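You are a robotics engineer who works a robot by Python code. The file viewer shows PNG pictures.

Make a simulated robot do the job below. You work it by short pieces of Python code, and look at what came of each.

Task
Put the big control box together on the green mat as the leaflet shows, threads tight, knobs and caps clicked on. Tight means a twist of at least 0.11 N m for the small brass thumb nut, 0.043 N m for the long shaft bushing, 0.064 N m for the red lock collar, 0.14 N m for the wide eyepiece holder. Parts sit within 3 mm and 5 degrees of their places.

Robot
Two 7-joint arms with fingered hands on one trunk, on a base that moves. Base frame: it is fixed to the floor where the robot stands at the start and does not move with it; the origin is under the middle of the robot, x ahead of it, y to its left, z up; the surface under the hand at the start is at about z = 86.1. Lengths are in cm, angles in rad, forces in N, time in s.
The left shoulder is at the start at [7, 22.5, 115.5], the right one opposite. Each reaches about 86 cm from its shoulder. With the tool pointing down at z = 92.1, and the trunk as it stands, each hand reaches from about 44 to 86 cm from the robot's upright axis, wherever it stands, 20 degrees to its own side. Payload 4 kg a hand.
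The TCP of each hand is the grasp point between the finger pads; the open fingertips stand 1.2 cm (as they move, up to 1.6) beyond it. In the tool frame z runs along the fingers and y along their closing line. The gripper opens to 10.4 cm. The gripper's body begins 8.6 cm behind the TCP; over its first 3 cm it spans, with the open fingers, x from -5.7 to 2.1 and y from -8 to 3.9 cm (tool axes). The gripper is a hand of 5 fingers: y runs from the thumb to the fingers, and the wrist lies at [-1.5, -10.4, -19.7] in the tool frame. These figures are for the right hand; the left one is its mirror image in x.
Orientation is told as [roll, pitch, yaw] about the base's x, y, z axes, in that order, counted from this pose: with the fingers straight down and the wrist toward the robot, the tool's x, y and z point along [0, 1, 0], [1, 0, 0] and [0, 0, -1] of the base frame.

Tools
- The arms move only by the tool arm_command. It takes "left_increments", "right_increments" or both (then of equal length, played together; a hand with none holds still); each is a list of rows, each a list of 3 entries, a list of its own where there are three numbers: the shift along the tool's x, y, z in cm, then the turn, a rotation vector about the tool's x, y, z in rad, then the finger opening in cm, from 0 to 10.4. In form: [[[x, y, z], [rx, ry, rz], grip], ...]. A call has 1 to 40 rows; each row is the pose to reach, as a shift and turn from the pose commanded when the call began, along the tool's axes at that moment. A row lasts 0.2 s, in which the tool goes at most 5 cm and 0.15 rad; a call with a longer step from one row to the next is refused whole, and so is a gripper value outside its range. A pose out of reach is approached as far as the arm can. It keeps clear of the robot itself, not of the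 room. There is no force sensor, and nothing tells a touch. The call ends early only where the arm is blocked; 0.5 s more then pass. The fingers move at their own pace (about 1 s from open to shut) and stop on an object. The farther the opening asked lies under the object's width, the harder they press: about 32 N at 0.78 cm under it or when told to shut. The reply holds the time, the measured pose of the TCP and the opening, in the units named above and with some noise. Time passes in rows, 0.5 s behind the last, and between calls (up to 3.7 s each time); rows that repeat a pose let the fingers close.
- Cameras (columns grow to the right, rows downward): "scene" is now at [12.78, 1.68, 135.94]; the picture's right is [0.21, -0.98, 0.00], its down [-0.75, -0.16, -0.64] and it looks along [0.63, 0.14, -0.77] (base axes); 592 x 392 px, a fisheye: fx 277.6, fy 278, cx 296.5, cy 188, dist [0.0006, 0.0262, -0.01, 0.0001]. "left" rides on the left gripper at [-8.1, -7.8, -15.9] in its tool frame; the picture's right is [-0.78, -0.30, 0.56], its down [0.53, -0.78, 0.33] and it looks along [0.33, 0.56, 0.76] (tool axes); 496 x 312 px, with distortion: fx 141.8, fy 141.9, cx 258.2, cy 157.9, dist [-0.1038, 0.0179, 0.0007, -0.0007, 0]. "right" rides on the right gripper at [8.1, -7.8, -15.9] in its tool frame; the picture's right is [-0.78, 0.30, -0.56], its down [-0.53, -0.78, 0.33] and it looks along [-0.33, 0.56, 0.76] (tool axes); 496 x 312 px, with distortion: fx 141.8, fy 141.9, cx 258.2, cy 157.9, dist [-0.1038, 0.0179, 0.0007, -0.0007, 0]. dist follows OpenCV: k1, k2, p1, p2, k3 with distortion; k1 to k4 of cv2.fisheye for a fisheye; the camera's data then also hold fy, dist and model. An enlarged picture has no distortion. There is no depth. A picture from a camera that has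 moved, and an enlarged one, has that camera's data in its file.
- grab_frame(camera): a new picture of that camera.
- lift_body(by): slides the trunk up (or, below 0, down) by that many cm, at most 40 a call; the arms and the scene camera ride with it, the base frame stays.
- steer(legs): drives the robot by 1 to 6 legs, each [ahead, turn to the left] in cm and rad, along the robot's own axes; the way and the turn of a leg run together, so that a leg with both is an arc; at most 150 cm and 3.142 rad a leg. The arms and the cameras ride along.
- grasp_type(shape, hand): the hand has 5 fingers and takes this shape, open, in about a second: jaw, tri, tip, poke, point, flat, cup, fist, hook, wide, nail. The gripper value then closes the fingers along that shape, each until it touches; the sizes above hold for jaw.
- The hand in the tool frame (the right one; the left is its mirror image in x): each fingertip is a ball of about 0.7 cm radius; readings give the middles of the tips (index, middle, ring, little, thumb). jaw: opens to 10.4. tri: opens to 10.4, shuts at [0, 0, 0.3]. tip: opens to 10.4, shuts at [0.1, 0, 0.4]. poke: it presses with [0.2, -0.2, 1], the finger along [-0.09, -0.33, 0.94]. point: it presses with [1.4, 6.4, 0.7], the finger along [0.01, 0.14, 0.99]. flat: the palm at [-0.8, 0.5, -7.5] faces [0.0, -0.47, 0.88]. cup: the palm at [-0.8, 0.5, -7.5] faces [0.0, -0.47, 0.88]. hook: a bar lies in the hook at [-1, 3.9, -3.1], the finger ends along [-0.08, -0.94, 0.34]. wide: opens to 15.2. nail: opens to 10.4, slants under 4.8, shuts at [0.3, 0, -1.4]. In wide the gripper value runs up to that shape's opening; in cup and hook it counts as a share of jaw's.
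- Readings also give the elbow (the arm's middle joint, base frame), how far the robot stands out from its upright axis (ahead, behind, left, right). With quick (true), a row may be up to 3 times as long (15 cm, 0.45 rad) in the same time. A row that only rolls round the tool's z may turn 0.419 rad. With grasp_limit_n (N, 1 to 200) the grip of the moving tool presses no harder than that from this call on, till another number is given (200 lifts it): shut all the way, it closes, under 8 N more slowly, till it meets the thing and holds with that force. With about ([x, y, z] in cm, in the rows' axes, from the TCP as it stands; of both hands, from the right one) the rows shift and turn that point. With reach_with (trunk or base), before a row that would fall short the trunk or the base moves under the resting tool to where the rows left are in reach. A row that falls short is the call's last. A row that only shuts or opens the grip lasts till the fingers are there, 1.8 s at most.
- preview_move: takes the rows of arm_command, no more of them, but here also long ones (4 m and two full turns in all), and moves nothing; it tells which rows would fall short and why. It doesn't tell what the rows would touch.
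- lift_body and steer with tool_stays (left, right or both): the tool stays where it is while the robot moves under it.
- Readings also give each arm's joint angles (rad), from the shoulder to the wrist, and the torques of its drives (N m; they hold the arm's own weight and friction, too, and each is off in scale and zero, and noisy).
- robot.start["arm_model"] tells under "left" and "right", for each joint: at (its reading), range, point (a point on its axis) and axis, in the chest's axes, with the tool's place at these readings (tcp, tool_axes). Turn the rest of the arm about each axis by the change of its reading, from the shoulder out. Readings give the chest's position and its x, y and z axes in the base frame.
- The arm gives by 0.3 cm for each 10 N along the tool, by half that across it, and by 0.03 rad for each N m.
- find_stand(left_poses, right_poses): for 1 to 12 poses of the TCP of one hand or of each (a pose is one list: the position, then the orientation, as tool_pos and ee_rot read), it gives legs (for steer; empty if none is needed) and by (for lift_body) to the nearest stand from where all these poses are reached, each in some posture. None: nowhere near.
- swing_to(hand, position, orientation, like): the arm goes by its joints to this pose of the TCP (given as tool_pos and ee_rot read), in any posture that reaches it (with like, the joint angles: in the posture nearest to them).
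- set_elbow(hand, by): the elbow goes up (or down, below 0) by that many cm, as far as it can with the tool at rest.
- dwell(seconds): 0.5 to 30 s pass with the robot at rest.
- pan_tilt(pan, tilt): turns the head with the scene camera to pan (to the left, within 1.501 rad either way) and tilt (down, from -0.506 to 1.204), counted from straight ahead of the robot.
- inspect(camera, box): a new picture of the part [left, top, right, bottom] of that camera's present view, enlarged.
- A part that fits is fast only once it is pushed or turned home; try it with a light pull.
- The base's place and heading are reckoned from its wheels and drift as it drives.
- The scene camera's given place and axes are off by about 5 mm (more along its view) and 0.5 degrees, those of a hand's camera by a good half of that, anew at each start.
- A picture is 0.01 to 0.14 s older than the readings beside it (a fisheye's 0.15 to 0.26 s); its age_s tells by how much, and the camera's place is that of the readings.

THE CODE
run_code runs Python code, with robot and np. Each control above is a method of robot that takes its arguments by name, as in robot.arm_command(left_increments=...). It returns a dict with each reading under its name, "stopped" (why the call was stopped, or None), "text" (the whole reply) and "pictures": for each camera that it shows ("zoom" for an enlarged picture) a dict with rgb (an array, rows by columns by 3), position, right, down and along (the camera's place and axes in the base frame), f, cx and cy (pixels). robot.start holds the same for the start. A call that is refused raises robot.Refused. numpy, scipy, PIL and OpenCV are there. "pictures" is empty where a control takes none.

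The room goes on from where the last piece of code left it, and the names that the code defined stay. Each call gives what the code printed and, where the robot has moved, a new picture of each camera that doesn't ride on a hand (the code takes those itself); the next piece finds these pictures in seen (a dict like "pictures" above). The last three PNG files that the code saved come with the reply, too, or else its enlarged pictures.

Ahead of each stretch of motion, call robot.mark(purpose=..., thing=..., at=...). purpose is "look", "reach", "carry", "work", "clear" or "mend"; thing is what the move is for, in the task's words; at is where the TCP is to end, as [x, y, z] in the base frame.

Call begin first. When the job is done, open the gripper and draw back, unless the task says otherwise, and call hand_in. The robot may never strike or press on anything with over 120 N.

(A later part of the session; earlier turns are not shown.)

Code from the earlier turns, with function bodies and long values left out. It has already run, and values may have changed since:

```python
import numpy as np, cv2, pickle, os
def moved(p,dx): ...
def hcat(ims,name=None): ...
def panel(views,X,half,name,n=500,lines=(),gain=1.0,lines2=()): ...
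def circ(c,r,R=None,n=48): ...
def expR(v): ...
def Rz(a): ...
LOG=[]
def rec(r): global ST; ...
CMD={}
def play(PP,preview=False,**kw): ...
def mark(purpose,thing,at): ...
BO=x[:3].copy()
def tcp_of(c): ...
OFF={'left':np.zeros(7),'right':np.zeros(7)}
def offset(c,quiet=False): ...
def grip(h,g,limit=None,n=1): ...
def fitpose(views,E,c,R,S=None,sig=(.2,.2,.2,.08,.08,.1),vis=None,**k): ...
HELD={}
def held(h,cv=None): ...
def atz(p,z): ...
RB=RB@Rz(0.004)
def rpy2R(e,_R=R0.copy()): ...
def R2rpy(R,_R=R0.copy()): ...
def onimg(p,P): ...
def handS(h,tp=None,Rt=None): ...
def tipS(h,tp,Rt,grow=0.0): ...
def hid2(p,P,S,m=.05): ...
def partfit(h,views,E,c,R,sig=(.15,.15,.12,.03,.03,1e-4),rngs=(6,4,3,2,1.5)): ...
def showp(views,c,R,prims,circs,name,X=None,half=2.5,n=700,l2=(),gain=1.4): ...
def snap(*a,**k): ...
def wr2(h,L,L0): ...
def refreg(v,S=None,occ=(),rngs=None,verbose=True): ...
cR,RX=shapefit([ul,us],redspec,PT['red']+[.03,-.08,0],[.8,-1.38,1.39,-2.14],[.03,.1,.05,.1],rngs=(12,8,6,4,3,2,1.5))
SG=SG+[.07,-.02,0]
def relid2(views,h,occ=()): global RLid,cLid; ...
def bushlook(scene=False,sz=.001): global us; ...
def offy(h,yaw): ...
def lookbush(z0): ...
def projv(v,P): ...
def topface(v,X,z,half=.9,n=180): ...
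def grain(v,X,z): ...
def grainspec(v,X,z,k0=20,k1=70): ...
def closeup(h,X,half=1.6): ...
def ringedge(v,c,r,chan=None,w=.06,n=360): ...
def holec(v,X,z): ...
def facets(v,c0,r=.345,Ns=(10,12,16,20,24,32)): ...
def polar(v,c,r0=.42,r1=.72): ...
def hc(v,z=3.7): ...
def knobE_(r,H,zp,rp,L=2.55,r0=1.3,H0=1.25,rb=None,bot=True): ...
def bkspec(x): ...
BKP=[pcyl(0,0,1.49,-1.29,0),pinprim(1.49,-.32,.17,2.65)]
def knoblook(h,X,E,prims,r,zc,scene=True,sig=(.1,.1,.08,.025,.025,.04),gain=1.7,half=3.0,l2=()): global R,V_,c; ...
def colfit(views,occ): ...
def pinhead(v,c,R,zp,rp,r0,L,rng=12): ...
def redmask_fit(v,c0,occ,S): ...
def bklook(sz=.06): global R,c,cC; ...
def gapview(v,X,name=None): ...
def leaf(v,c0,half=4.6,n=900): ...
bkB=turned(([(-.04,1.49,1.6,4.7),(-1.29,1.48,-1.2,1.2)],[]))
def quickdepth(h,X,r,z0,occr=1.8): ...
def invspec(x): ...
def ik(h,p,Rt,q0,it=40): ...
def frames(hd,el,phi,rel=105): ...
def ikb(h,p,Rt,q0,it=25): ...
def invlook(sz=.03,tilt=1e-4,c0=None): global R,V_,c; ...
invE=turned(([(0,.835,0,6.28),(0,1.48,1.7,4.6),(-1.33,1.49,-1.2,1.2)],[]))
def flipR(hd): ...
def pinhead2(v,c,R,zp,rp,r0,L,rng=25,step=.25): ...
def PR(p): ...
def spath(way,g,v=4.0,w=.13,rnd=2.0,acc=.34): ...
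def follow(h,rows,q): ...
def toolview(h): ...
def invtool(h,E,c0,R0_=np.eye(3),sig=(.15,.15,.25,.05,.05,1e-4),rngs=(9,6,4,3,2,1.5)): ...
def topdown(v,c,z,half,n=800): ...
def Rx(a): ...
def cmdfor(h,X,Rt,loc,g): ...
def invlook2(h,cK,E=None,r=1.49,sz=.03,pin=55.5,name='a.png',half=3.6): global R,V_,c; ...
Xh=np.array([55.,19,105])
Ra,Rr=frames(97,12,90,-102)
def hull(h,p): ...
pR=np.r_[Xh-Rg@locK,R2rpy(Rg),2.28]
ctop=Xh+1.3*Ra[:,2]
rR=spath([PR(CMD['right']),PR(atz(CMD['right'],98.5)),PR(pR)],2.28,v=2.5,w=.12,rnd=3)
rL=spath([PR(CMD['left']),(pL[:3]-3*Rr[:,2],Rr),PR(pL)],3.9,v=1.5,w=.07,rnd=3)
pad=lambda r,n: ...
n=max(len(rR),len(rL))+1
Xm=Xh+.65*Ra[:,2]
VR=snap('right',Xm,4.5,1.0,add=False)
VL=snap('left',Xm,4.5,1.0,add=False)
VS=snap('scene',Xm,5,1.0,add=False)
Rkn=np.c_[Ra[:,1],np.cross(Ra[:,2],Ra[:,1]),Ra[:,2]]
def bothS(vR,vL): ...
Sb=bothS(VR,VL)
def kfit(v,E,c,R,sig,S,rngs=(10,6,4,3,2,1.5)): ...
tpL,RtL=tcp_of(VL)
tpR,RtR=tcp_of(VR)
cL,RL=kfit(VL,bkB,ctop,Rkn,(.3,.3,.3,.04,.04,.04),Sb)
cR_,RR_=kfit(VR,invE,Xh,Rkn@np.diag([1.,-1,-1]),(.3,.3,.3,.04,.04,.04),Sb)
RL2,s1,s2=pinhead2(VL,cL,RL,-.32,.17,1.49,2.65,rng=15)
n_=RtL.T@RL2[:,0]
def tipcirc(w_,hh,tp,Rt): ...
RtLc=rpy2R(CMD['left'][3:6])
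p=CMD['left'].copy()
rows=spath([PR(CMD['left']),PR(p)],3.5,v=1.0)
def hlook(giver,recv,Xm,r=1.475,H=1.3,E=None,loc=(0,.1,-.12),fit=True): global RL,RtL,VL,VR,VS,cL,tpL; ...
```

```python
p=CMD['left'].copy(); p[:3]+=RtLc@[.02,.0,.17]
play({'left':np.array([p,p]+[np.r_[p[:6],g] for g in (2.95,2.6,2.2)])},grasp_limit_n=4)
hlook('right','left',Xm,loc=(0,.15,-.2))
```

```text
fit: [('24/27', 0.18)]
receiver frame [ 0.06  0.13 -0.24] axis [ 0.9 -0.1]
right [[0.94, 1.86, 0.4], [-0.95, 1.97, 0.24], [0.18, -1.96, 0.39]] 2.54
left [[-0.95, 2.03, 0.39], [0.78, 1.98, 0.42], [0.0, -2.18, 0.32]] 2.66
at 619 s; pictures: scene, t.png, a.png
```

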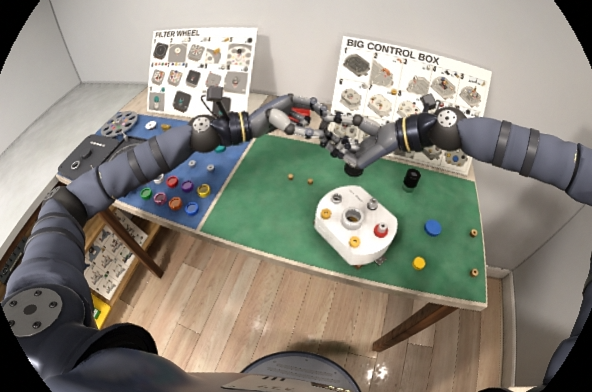

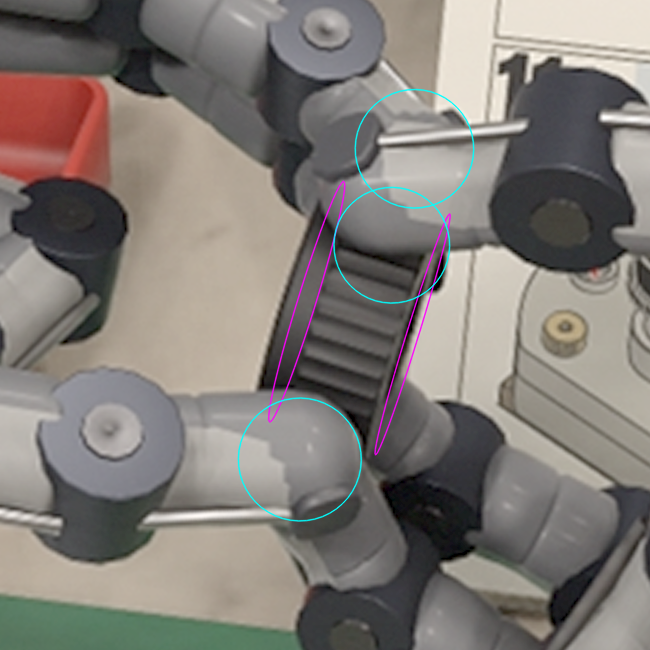

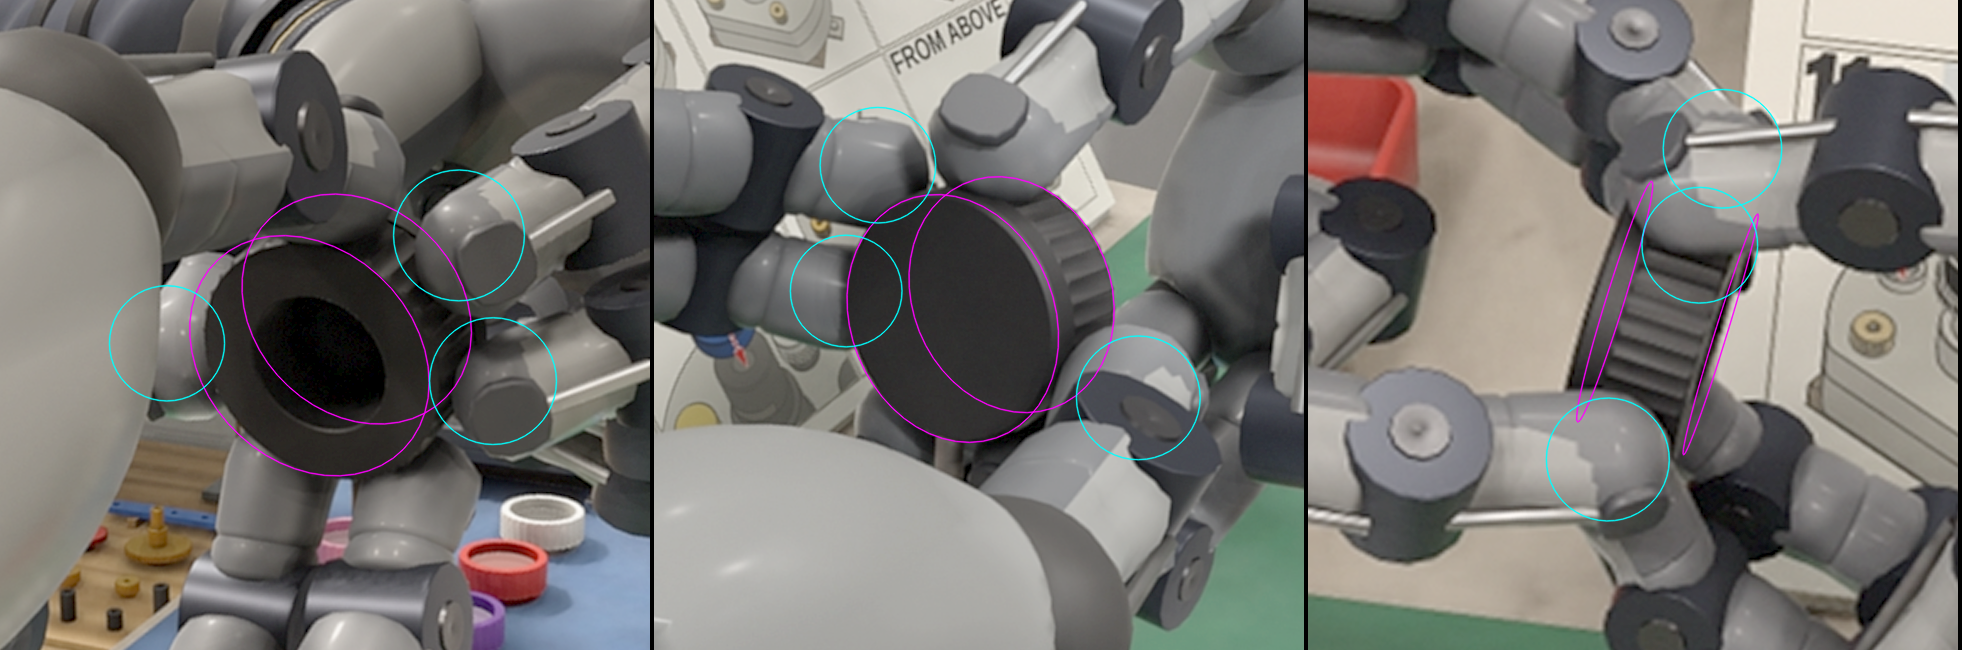

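```python
grip('left',1.85,5,2)
hlook('right','left',Xm,loc=(0.05,.13,-.22))
```

```text
fit: [('21/24', 0.16)]
receiver frame [ 0.09  0.13 -0.19] axis [ 0.4 -0.1]
right [[0.94, 1.86, 0.4], [-0.95, 1.97, 0.24], [0.18, -1.96, 0.39]] 2.54
left [[-0.81, 1.91, 0.36], [0.94, 1.9, 0.4], [-0.06, -1.99, 0.28]] 2.39
at 620 s; pictures: scene, t.png, a.png
```

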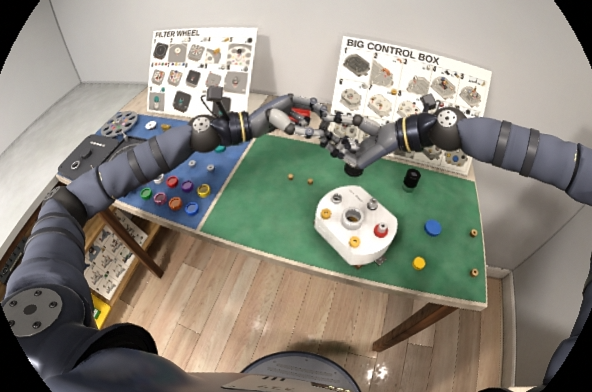

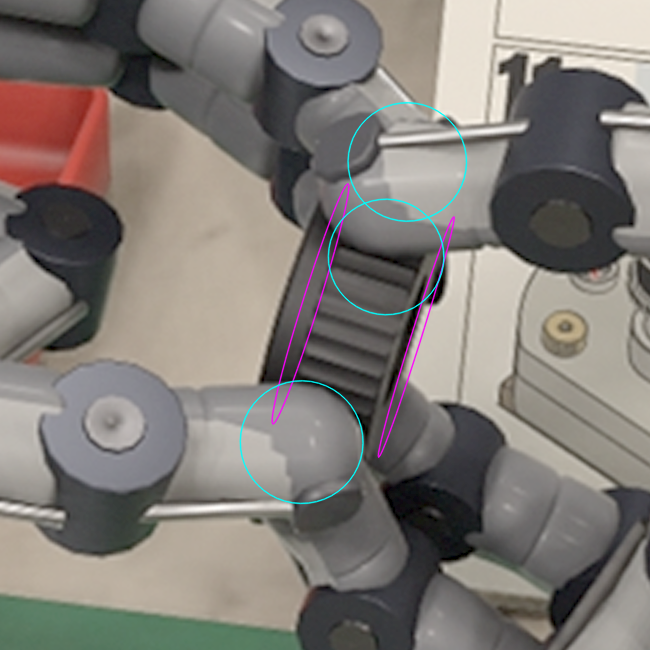

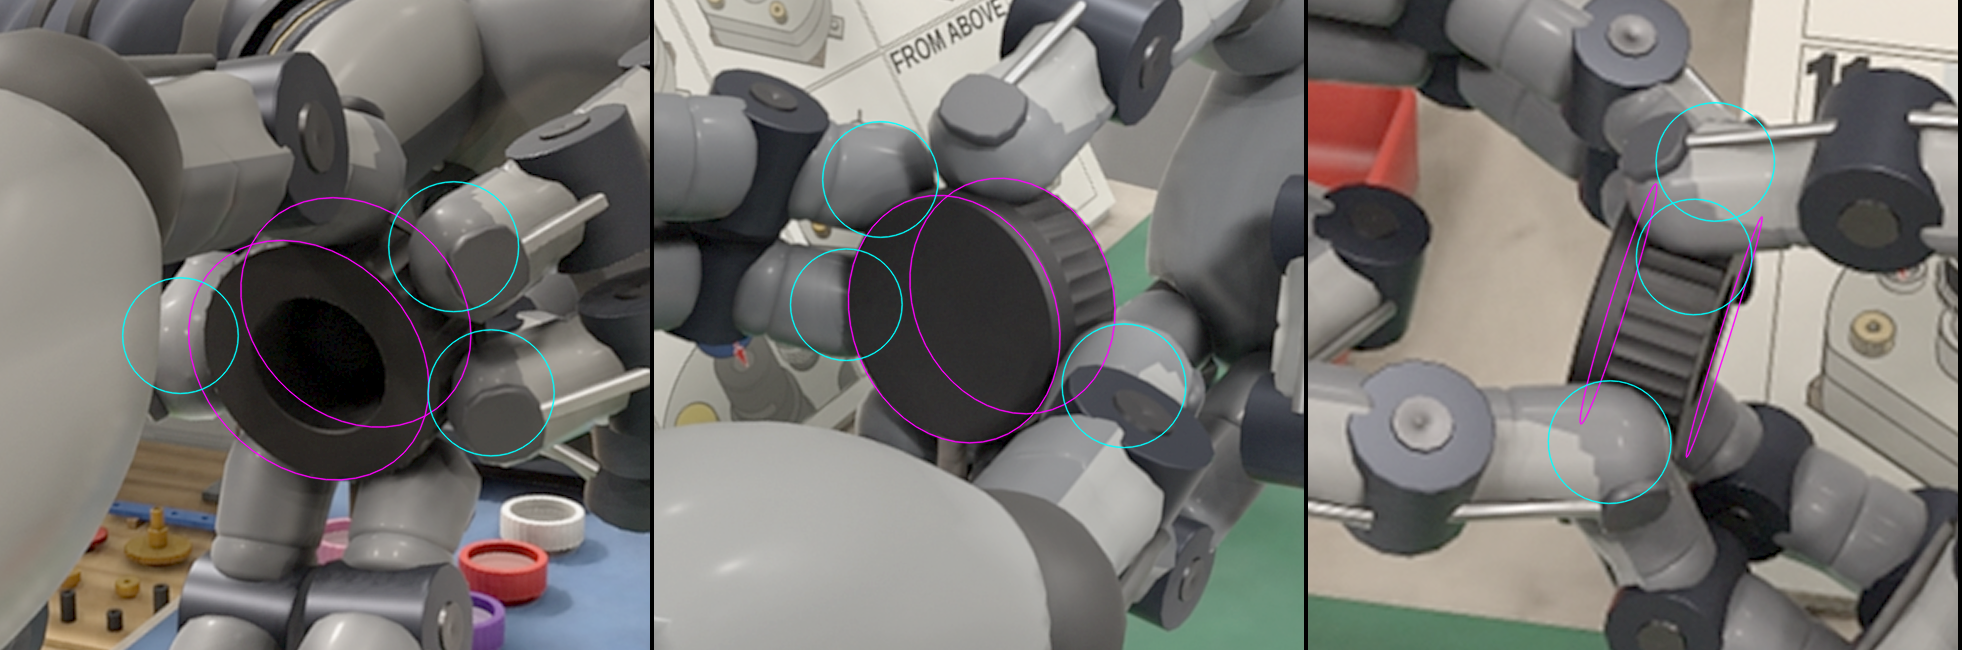

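```python
pRh=CMD['right'].copy(); pLh=CMD['left'].copy()
p0=CMD['right'].copy(); p0[6]=3.5; RtR=rpy2R(p0[3:6])
pw=np.r_[56.,-6,105.5,p0[3:6],3.5]
rows=np.vstack([p0,spath([PR(p0),(p0[:3]-4*RtR[:,2],RtR),PR(pw)],3.5,v=3.0,acc=.2,rnd=2)])
print(len(rows),play({'right':rows},preview=True))
mark('clear','black knob',pw[:3])
play({'right':rows})
v=snap('left',CMD['left'][:3],4.5,1.0,add=False); tpL,RtL=tcp_of(v); S=tipS('left',tpL,RtL,.12)
cL,RL=kfit(v,bkB,tpL+RtL@[.07,.13,-.2],RtL@np.diag([1.,-1,-1]),(.2,.2,.03,.04,.04,.001),S); print('in tool',(RtL.T@(cL-tpL)).round(2),'axis',np.degrees(RtL.T@RL[:,2])[:2].round(1))
RL2,s1,s2=pinhead2(v,cL,RL@Rz(np.radians(14)),-.32,.17,1.49,2.65,rng=20); n_=RtL.T@RL2[:,0]; print('pin from left +y toward +x',np.degrees(np.arctan2(n_[0],n_[1])).round(1),s1,s2)
vs=snap('scene',cL,4,1.0,add=False)
showp([v,vs],cL,RL2,BKP,[(0,1.48)],'a.png',cL,3.6,n=750,gain=1.7); print(ST['left_fingertips'],ST['left_finger_gap'])
```

```text
14 every row is in reach
right fingertips at the last pose, as now bent (base frame): [[56.8, -5.2, 103.7], [55.0, -5.5, 103.7], [54.2, -12.3, 105.1], [53.2, -13.1, 105.1], [56.1, -6.0, 107.4]]
  fit: [('28/29', 0.17)]
in tool [ 0.09  0.14 -0.23] axis [ 2.1 -0.3]
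pin from left +y toward +x 115.6 6.4046316 4.6937256
[[-0.81, 1.91, 0.36], [0.94, 1.9, 0.4], [2.57, -0.52, -6.47], [3.7, -0.64, -6.89], [-0.06, -1.99, 0.28]] 2.39
at 623 s; pictures: scene, a.png
```

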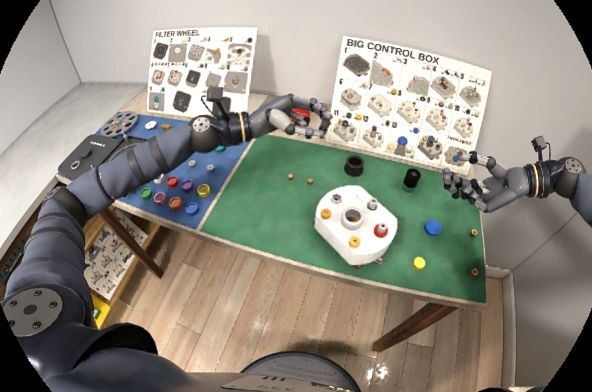

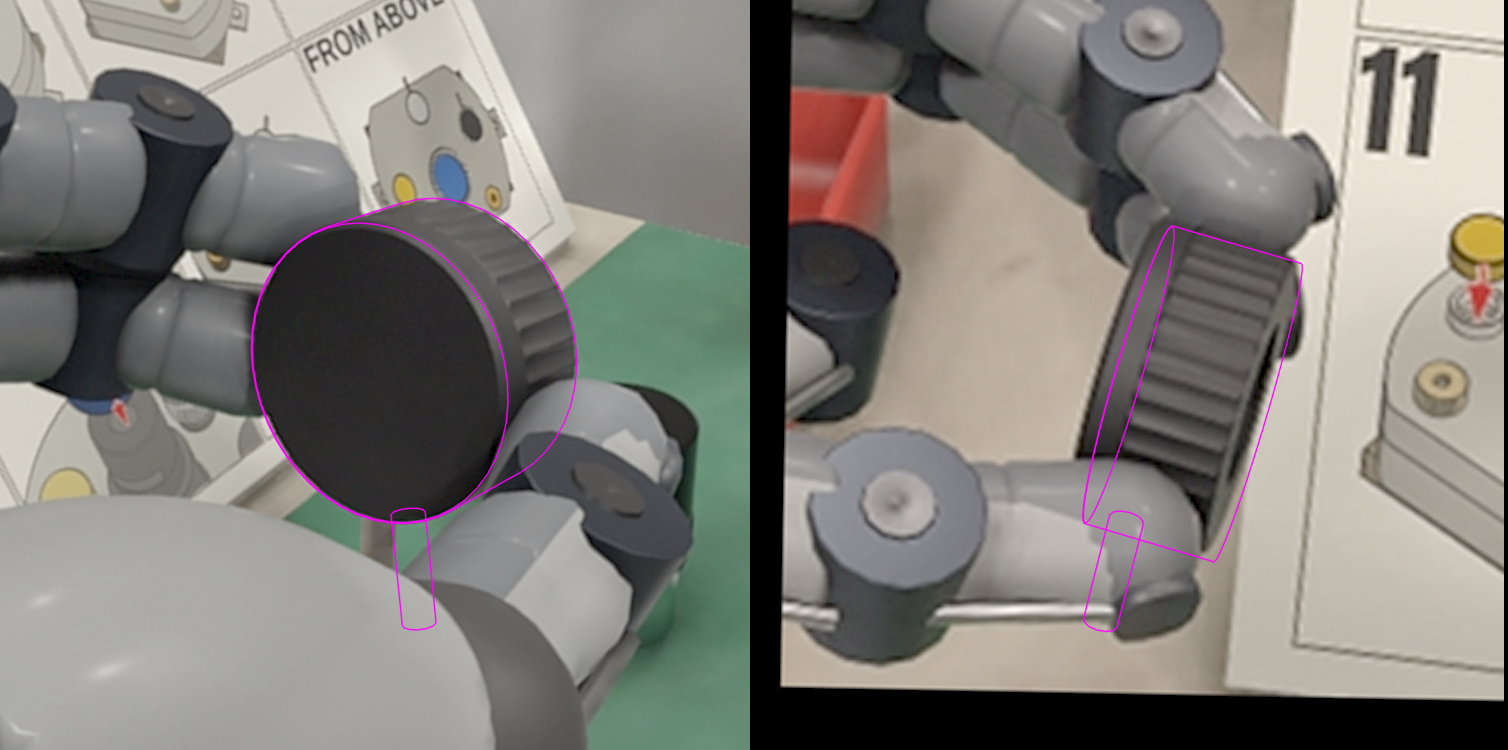

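```python
h='left'
Rloc=np.diag([1.,-1,-1])@Rz(np.radians(-90+103.5)); print(Rloc[:,0].round(2))
HELD[h]=(np.array([.08,.14,-.22]),Rloc)
OFF[h][:3]=[.2,-.25,0]
cC=SG+[0,0,4.41]
Rp=rpy2R([0,0,np.radians(-128.9)]); pP=cmdfor(h,cC+[0,0,1.3+.55],Rp,HELD[h][0],1.85); print(pP.round(2),np.degrees(np.arctan2(*(Rp@Rloc[:,0])[1::-1])))
rows=spath([PR(CMD[h]),PR(atz(pP,99.5)),PR(pP)],1.85,v=2.0,w=.125,rnd=2.5)
print(len(rows),[float(round(hull(h,p)[:,2].min(),1)) for p in rows[::2]]); pv=play({h:rows},preview=True); print(pv)
if pv.startswith('every'):
    mark('carry','black knob',pP[:3]); play({h:np.vstack([rows,pP])})
    print(ST['left_tool_pos'],ST['left_fingertips'],ST['left_finger_gap'],ST['left_joint angles'])
    v=snap(h,BO+[1.5,-1.5,2],11,1.2,add=False); S=handS(h,*tcp_of(v)); c,R=held(h,v); occ=[(P*1.1)@R.T+c for P in BKP]; v=refreg(v,S,occ,verbose=False); offset(v)
    vs=refreg(snap('scene',BO+[0,0,2],12,1.2,add=False),S,occ,verbose=False); vr=snap('right',cC,5,1.0,add=False); c,R=held(h,v)
    showp([v,vs,vr],c,R,BKP,[(0,1.48)],'a.png',cC+[0,0,.5],3.6,n=650,gain=1.7,l2=[circ(cC,.81)])
```

```text
[ 0.97 -0.23  0.  ]
[45.99  3.1  96.16  0.    0.   -2.25  1.85] -25.399999999999995
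23 [98.8, 98.2, 97.7, 97.7, 98.0, 98.7, 99.3, 98.9, 98.6, 98.4, 96.9, 95.0]
every row is in reach
left fingertips at the last pose, as now bent (base frame): [[44.1, 2.0, 95.8], [45.4, 1.0, 95.8], [48.2, 1.8, 102.6], [49.2, 1.2, 103.1], [47.2, 4.6, 95.9]]
[45.97, 2.99, 96.11] [[-0.81, 1.91, 0.36], [0.94, 1.9, 0.4], [2.57, -0.52, -6.47], [3.7, -0.64, -6.89], [-0.06, -1.99, 0.28]] 2.39 [1.372, 0.105, -1.276, 1.393, 1.936, -1.588, -1.204]
left seen-cmd [ 0.13 -0.17 -0.02] [-0.14  0.1   0.11]  raw-cmd [ 0.17 -0.21 -0.18] [-0.21  0.03  0.13]
at 629 s; pictures: scene, a.png
```

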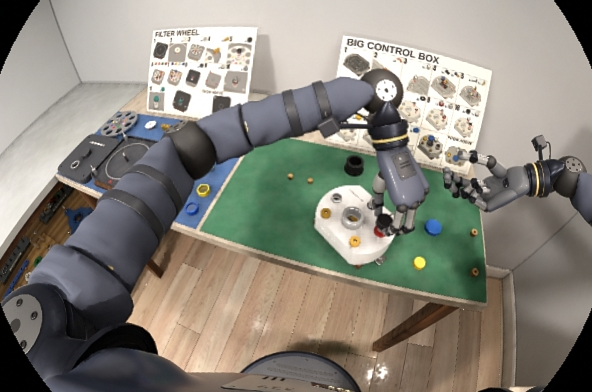

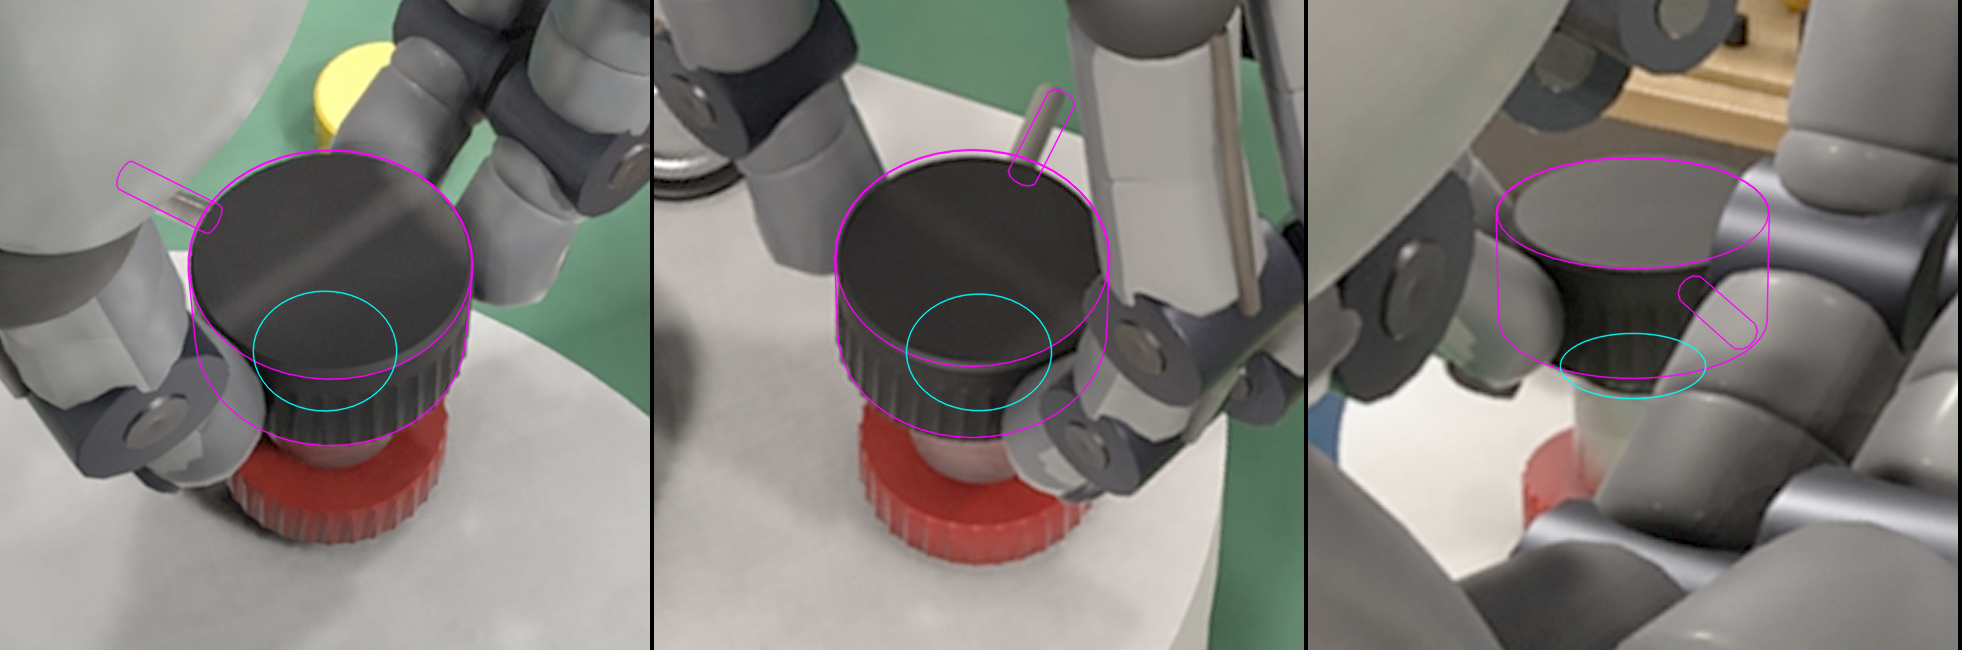

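```python
def bk2(sz=.06,show=True):
    global cC,c,R,V_
    v=snap(h,BO+[1.5,-1.5,2],11,1.2,add=False); S=handS(h,*tcp_of(v)); c,R=held(h,v); occ=[(P*1.1)@R.T+c for P in BKP]; v=refreg(v,S,occ,verbose=False); offset(v,quiet=True)
    vs=refreg(snap('scene',BO+[0,0,2],12,1.2,add=False),S,occ,verbose=False)
    V_=[snap(h,SG+[0,0,4],4,1.0,add=False),snap('scene',SG+[0,0,4],4,1.0,add=False)]; V_=[v,vs]
    cC=SG+[0,0,4.41]; S=tipS(h,*tcp_of(v),.15); D=[]
    for i in range(2):
        d=redmask_fit(V_[i],cC,None,S); D.append(d); V_[i]=moved(V_[i],np.r_[-d,0,0,0])
    c,R=held(h,V_[0]); c,R=partfit(h,V_,bkB,c,R,(.1,.1,sz,.015,.015,1e-4)); R,s1,s2=pinhead2(V_[1],c,R,-.32,.17,1.49,2.65,rng=10); n=RB.T@R[:,0]
    print('collar shift',np.round(D,2).tolist(),'off',OFF[h][:3].round(2),'\ntop',(c-cC).round(3),'bottom',(c+R@[0,0,-1.29]-cC).round(3),'lean',np.degrees(R[:2,2]).round(1),'pointer off v %.1f'%(np.degrees(np.arctan2(n[1],n[0]))-90),round(s1,1),round(s2,1))
    if show: showp(V_,c,R,BKP,[(0,1.49)],'a.png',SG+[0,0,4.3],3,n=900,l2=[circ(cC,.81),circ(cC+[0,0,RX[1]],.81),circ(cC-[0,0,2.15],1.385)],gain=1.7)
bk2()
```

```text
(v, c0, occ, S)
  red shift left [0.07 0.01] score 0.63
  red shift scene [0.01 0.07] score 0.48
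  fit: [('33/35', 0.16), ('33/33', 0.1)]
collar shift [[-0.07, -0.03, -0.0], [-0.05, -0.01, -0.04]] off [ 0.13 -0.17 -0.02] 
top [-0.02  0.07  1.81] bottom [-0.03  0.1   0.52] lean [ 0.7 -1. ] pointer off v 3.8 18.2 6.6
at 629 s; pictures: a.png
```

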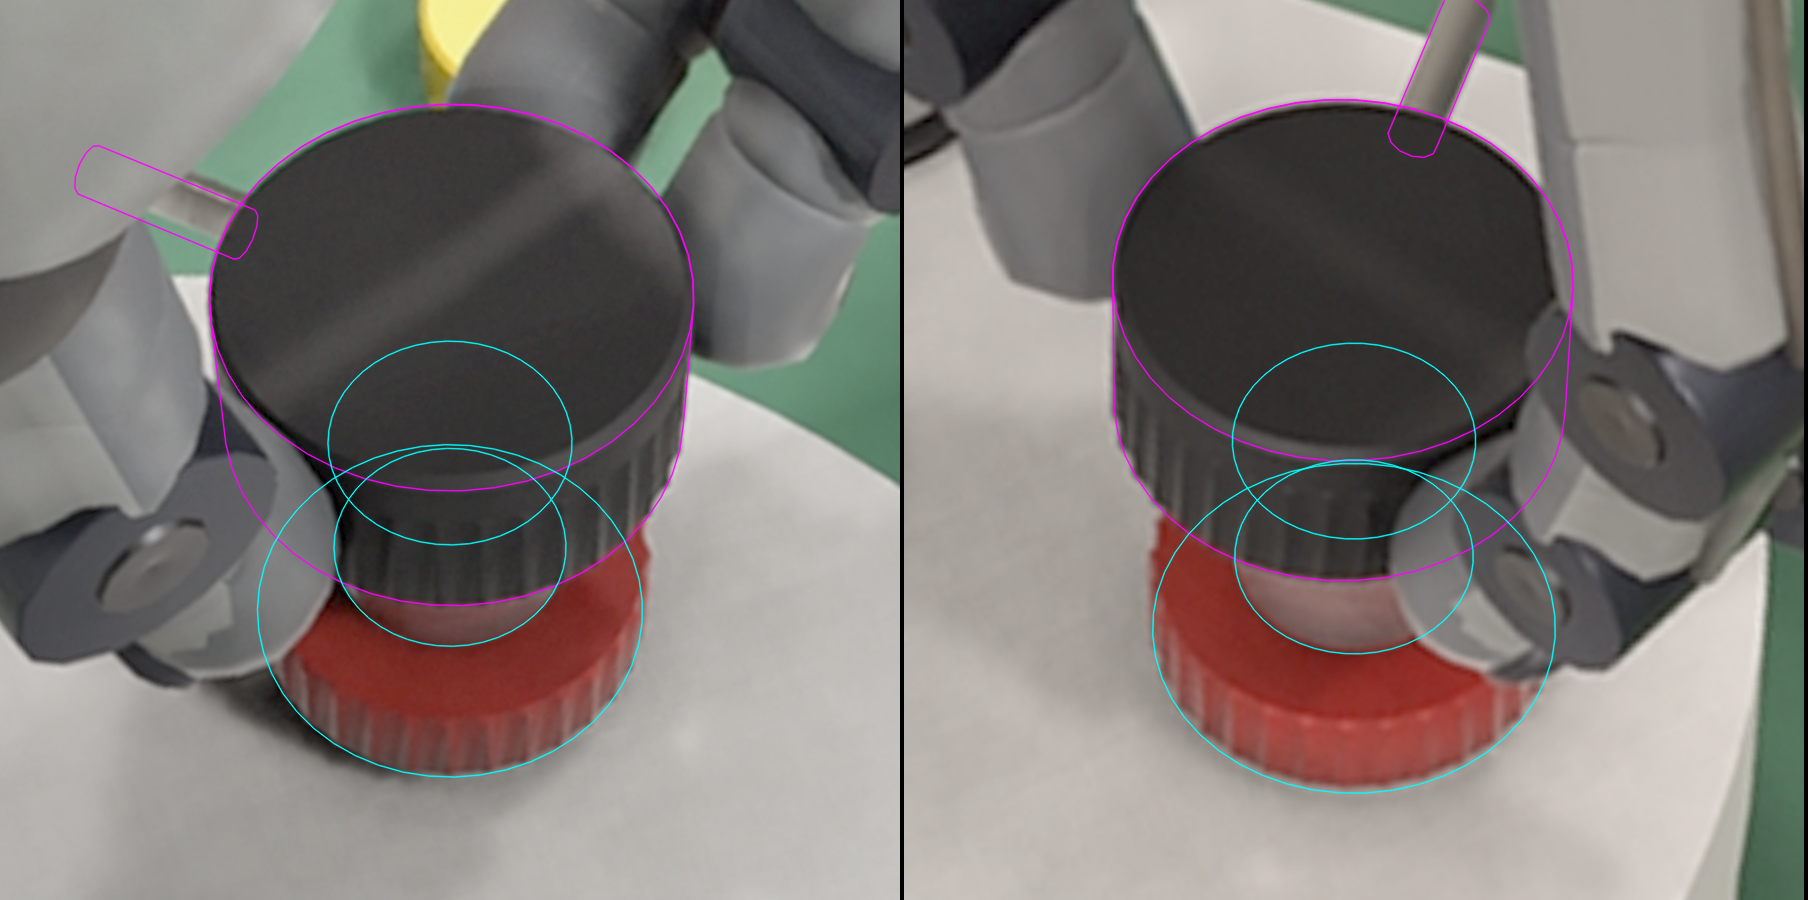

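```python
def nudge(h,piv,d,rv=(0,0,0),g=None):
    """rigidly shift the commanded pose by d and turn it by rv (deg, base axes) about the point piv"""
    p=CMD[h].copy(); Q=expR(np.radians(np.array(rv,float))); pv=piv-OFF[h][:3]
    p[:3]=pv+Q@(p[:3]-pv)+np.array(d,float); p[3:6]=R2rpy(Q@rpy2R(p[3:6]))
    if g is not None: p[6]=g
    return p
bot=c+R@[0,0,-1.29]
p=nudge(h,bot,[.03,-.10,-.34],[-.7,-.5,-3.6]); print(p.round(3))
rows=spath([PR(CMD[h]),PR(p)],p[6],v=.2,w=.03); play({h:np.vstack([rows,p,p])}); L0=LOG[-1]
bk2()
```

```text
[46.02  3.02 95.82  0.01 -0.   -2.31  1.85]
  red shift left [0.07 0.  ] score 0.63
  red shift scene [0.01 0.06] score 0.48
  fit: [('31/35', 0.22), ('27/28', 0.28)]
collar shift [[-0.06, -0.03, 0.0], [-0.05, -0.01, -0.04]] off [ 0.11 -0.15  0.11] 
top [-0.01  0.01  1.59] bottom [-0.02  0.03  0.3 ] lean [ 0.2 -0.7] pointer off v 0.4 14.6 5.9
at 630 s; pictures: scene, a.png
```

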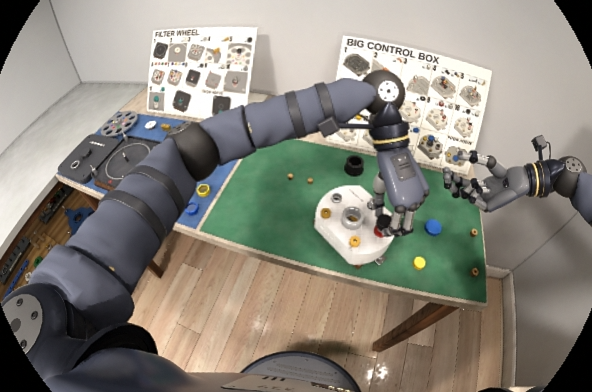

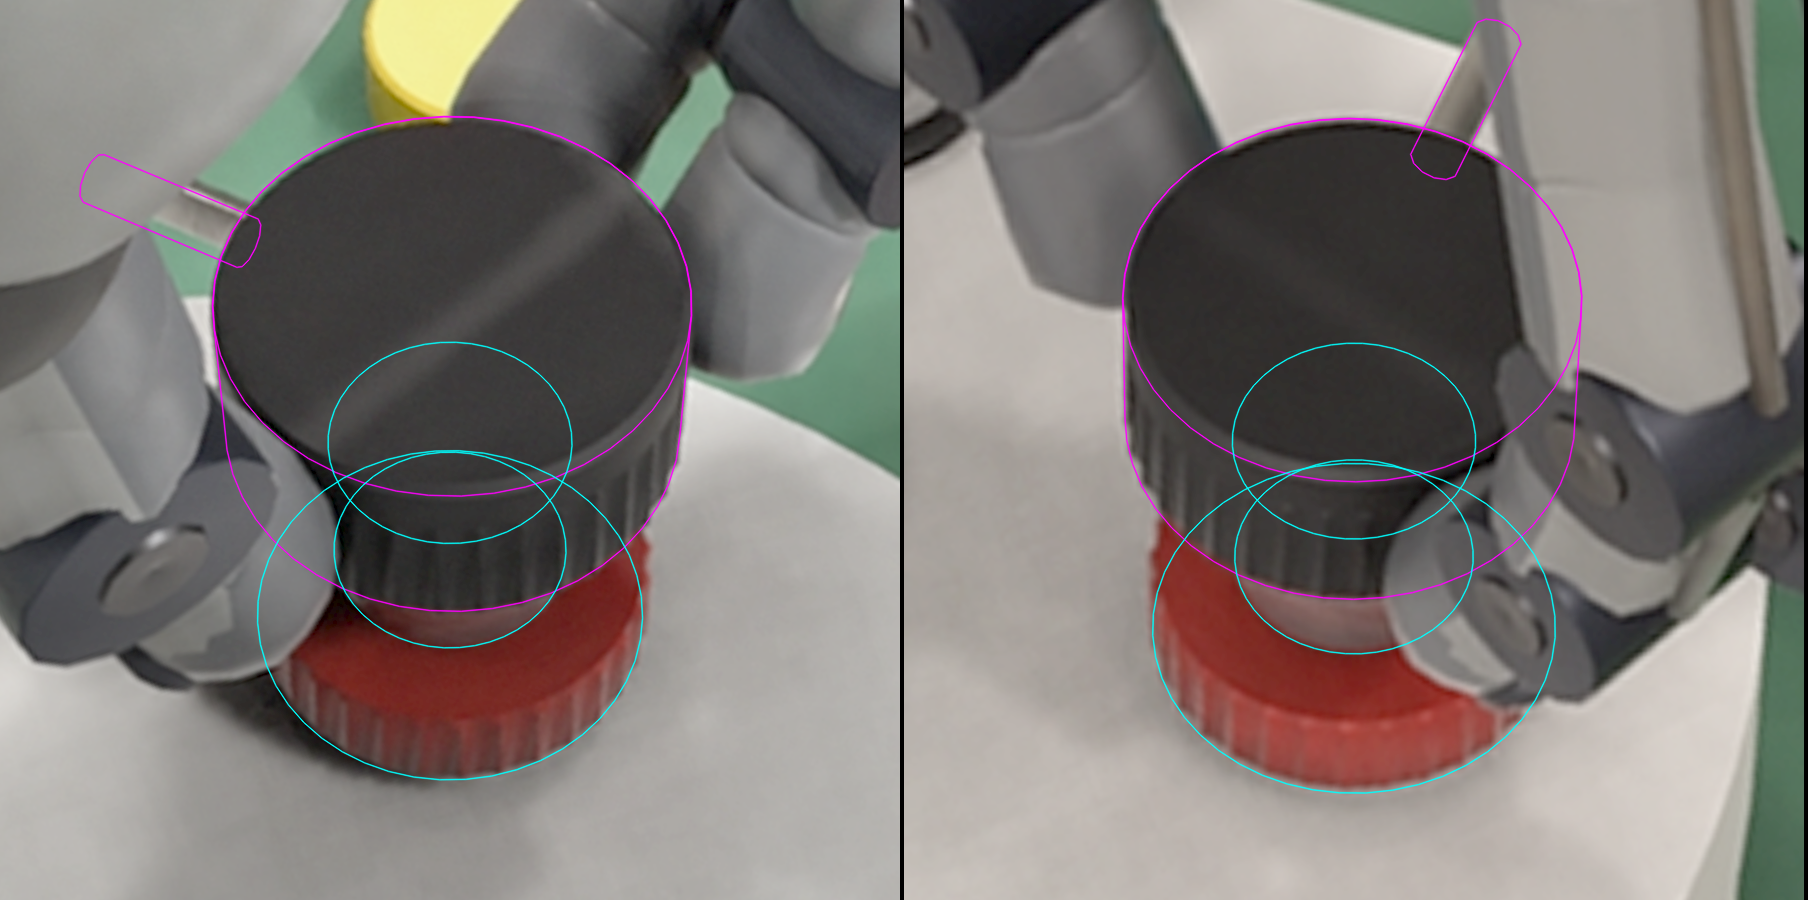

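```python
p=nudge(h,c,[.015,-.025,-.45])
play({h:np.vstack([spath([PR(CMD[h]),PR(p)],p[6],v=.15),p,p])})
bk2(sz=.1); wr2(h,LOG[-1],L0); print(ST['left_fingertips'],ST['left_finger_gap']); tp,Rt=tcp_of(V_[0]); print('in tool',(Rt.T@(c-tp)).round(2))
```

```text
red shift left [0.07 0.02] score 0.65
  red shift scene [-0.01  0.06] score 0.48
  fit: [('29/35', 0.29), ('23/27', 0.36)]
collar shift [[-0.07, -0.01, -0.01], [-0.05, 0.01, -0.04]] off [ 0.11 -0.11  0.06] 
top [0.01 0.02 1.11] bottom [-0.02  0.03 -0.18] lean [ 1.6 -0.6] pointer off v 0.1 15.2 5.6
  F tool [-0.6 -0.2 -0.9] Mz 0.067 +- 0.064 res [-0.3 -1.3  0.4 -0.9 -0.1 -0.3  0.1]
[[-0.81, 1.91, 0.36], [0.94, 1.9, 0.4], [2.57, -0.52, -6.47], [3.7, -0.64, -6.89], [-0.06, -1.99, 0.28]] 2.39
in tool [ 0.11  0.16 -0.2 ]
at 632 s; pictures: scene, a.png
```

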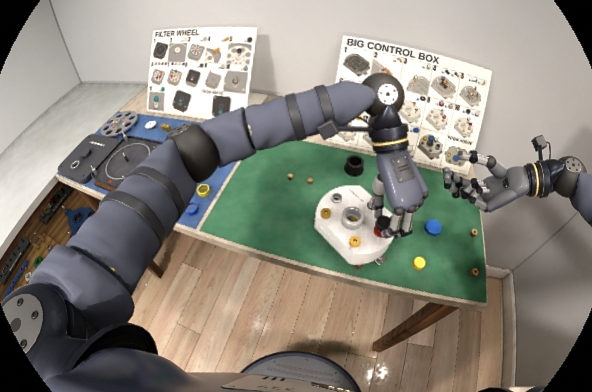

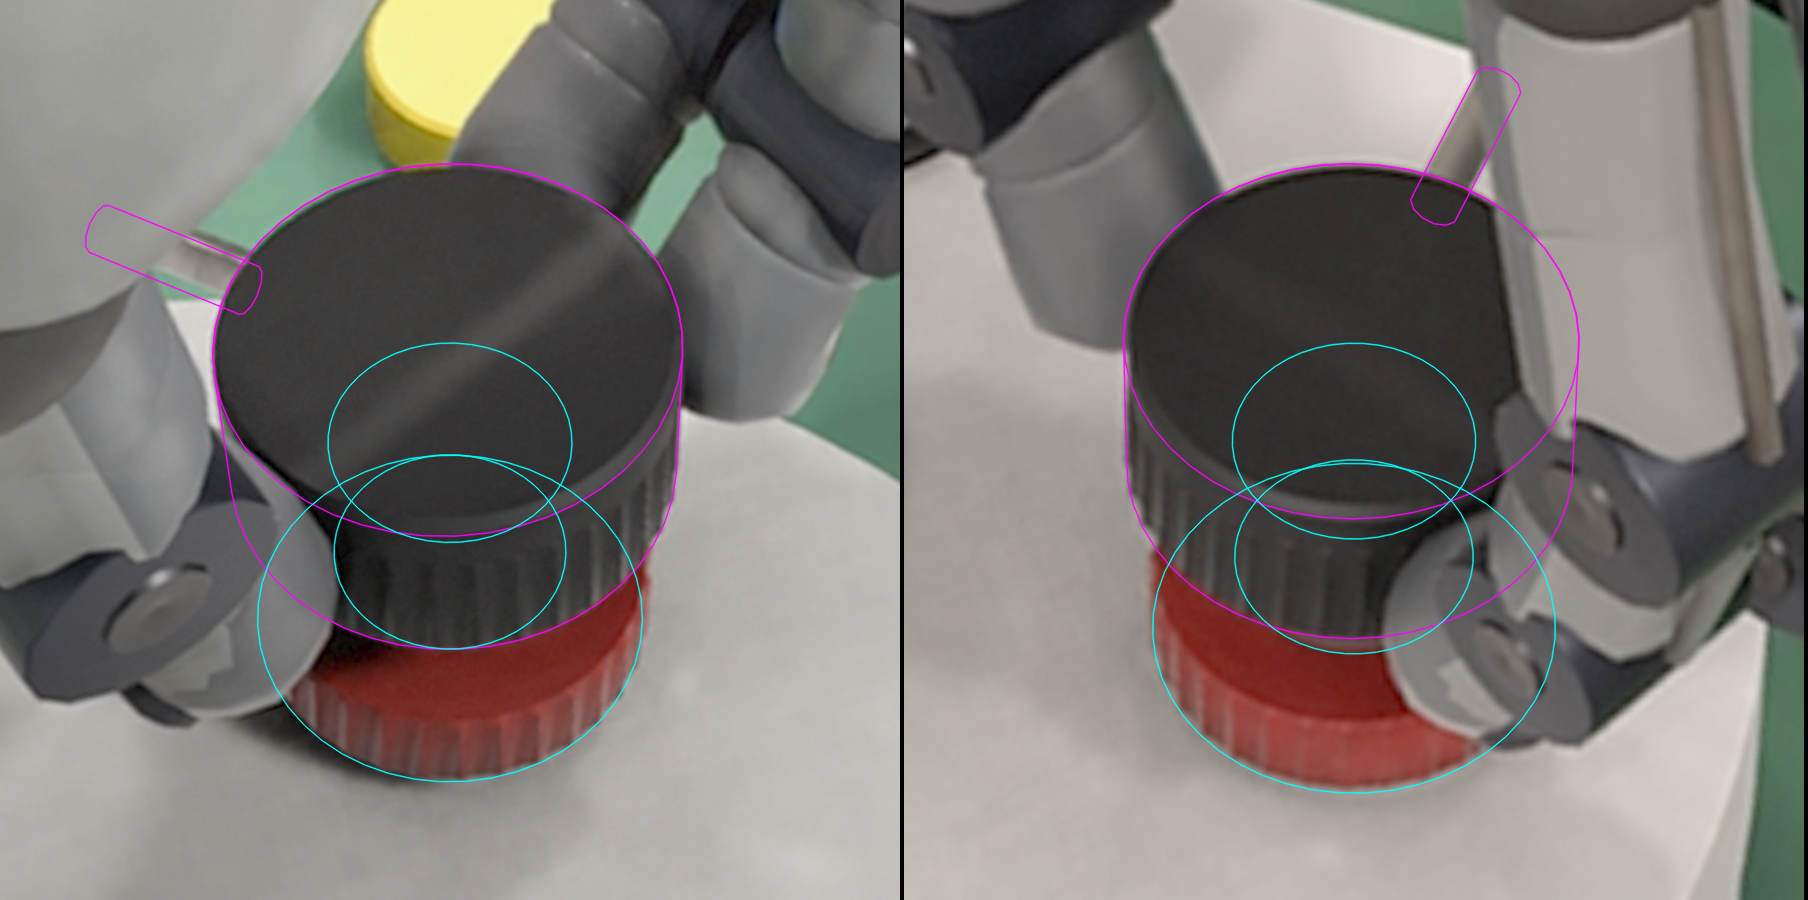

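```python
p=nudge(h,c,[0,-.01,-.35])
play({h:np.vstack([spath([PR(CMD[h]),PR(p)],p[6],v=.15),p,p])})
bk2(sz=.1); wr2(h,LOG[-1],L0); print(ST['left_fingertips'],ST['left_finger_gap']); tp,Rt=tcp_of(V_[0]); print('in tool',(Rt.T@(c-tp)).round(2))
```

```text
red shift left [ 0.07 -0.03] score 0.65
  red shift scene [0.03 0.05] score 0.48
  fit: [('25/33', 0.25), ('26/28', 0.34)]
collar shift [[-0.05, -0.06, 0.01], [-0.04, -0.03, -0.03]] off [ 0.14 -0.18  0.02] 
top [-0.01 -0.04  0.65] bottom [-0.02 -0.05 -0.64] lean [0.1 0.7] pointer off v 0.1 14.0 5.7
  F tool [-0.2 -0.2 -1.4] Mz 0.009 +- 0.064 res [-1.   0.8  0.5  1.2 -0.3  0.1  0. ]
[[-0.81, 1.91, 0.36], [0.94, 1.9, 0.4], [2.57, -0.52, -6.47], [3.7, -0.64, -6.89], [-0.06, -1.99, 0.28]] 2.39
in tool [ 0.08  0.2  -0.15]
at 633 s; pictures: scene, a.png
```

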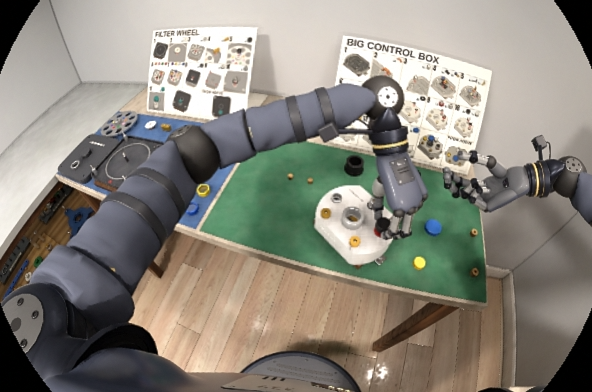

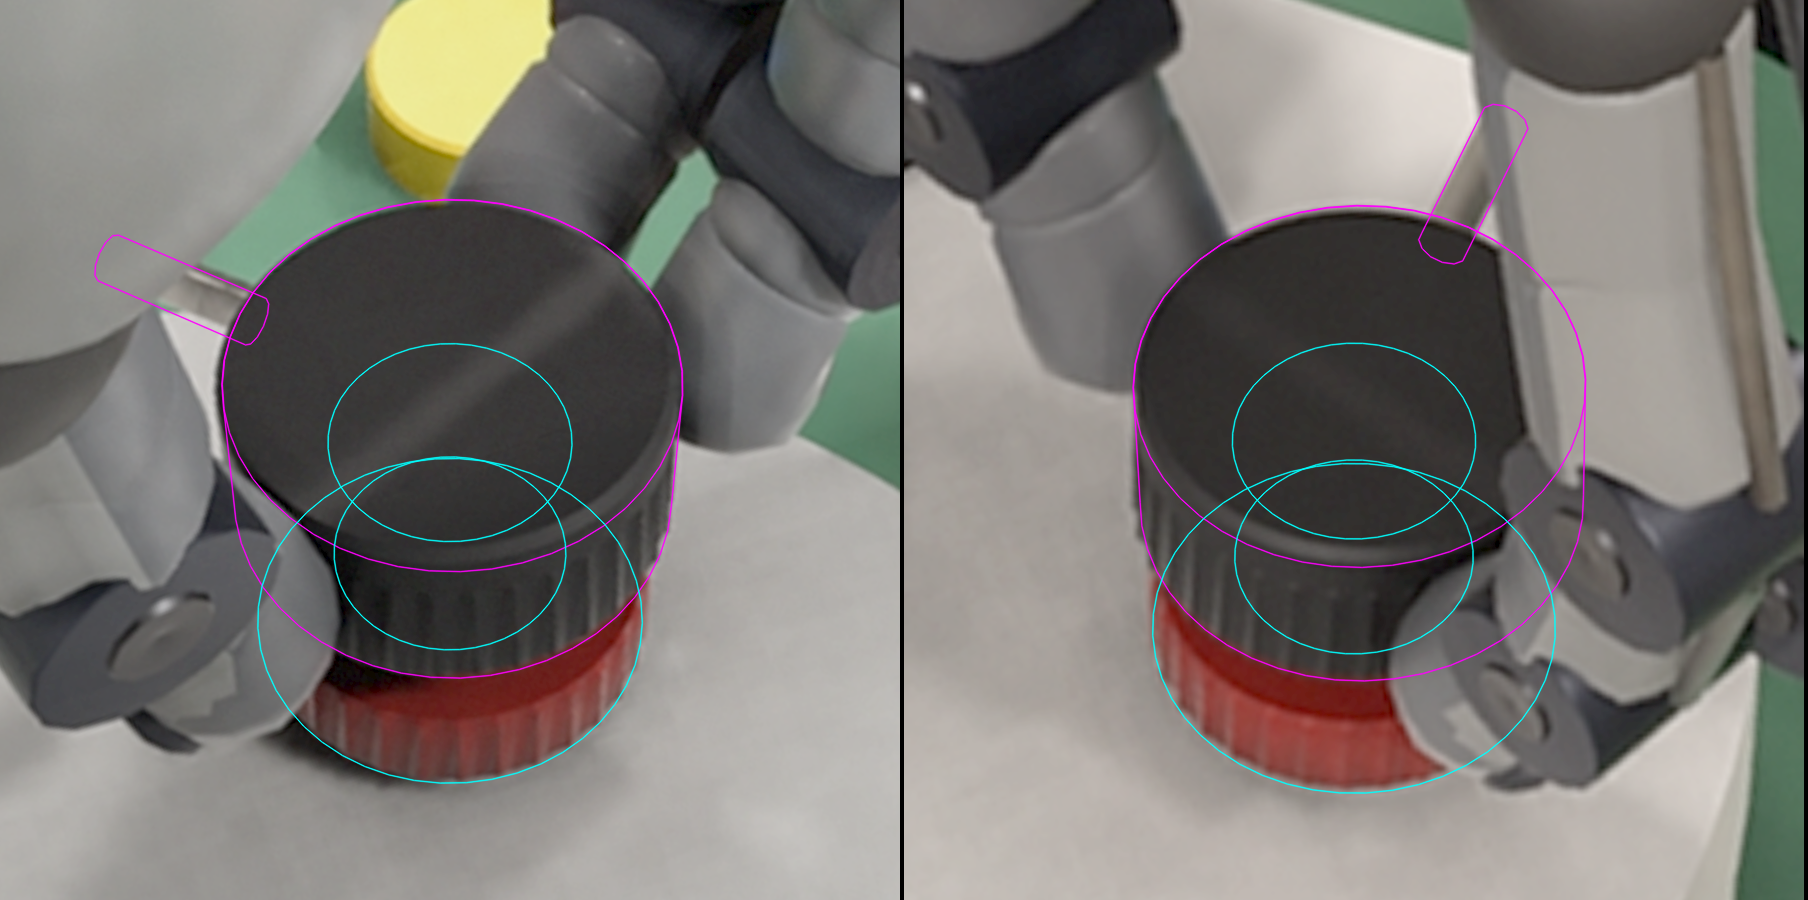

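```python
L1=LOG[-1]
p=nudge(h,c,[0,.02,-.33]); mark('work','black knob',p[:3])
play({h:np.vstack([CMD[h],CMD[h],spath([PR(CMD[h]),PR(p)],p[6],v=.12),p,p])},grasp_limit_n=13)
bk2(sz=.1); wr2(h,LOG[-1],L1); print(ST['left_fingertips'],ST['left_finger_gap']); tp,Rt=tcp_of(V_[0]); print('in tool',(Rt.T@(c-tp)).round(2))
```

```text
red shift left [ 0.09 -0.02] score 0.66
  red shift scene [0.01 0.06] score 0.48
  fit: [('34/35', 0.16), ('11/23', 0.66)]
collar shift [[-0.07, -0.06, 0.01], [-0.05, -0.01, -0.04]] off [ 0.14 -0.18  0.02] 
top [-0.02  0.06  0.5 ] bottom [-0.02  0.05 -0.79] lean [-0.2  0.6] pointer off v -1.6 13.4 5.6
  F tool [ 0.3 -0.1  3.6] Mz -0.000 +- 0.064 res [ 0.8 -0.5 -0.4 -0.3  0.  -0.1  0. ]
[[-0.85, 1.92, 0.41], [0.94, 1.9, 0.4], [2.58, -0.35, -6.43], [3.72, -0.61, -6.92], [0.12, -1.77, 0.26]] 2.35
in tool [ 0.01  0.17 -0.33]
at 635 s; pictures: scene, a.png
```

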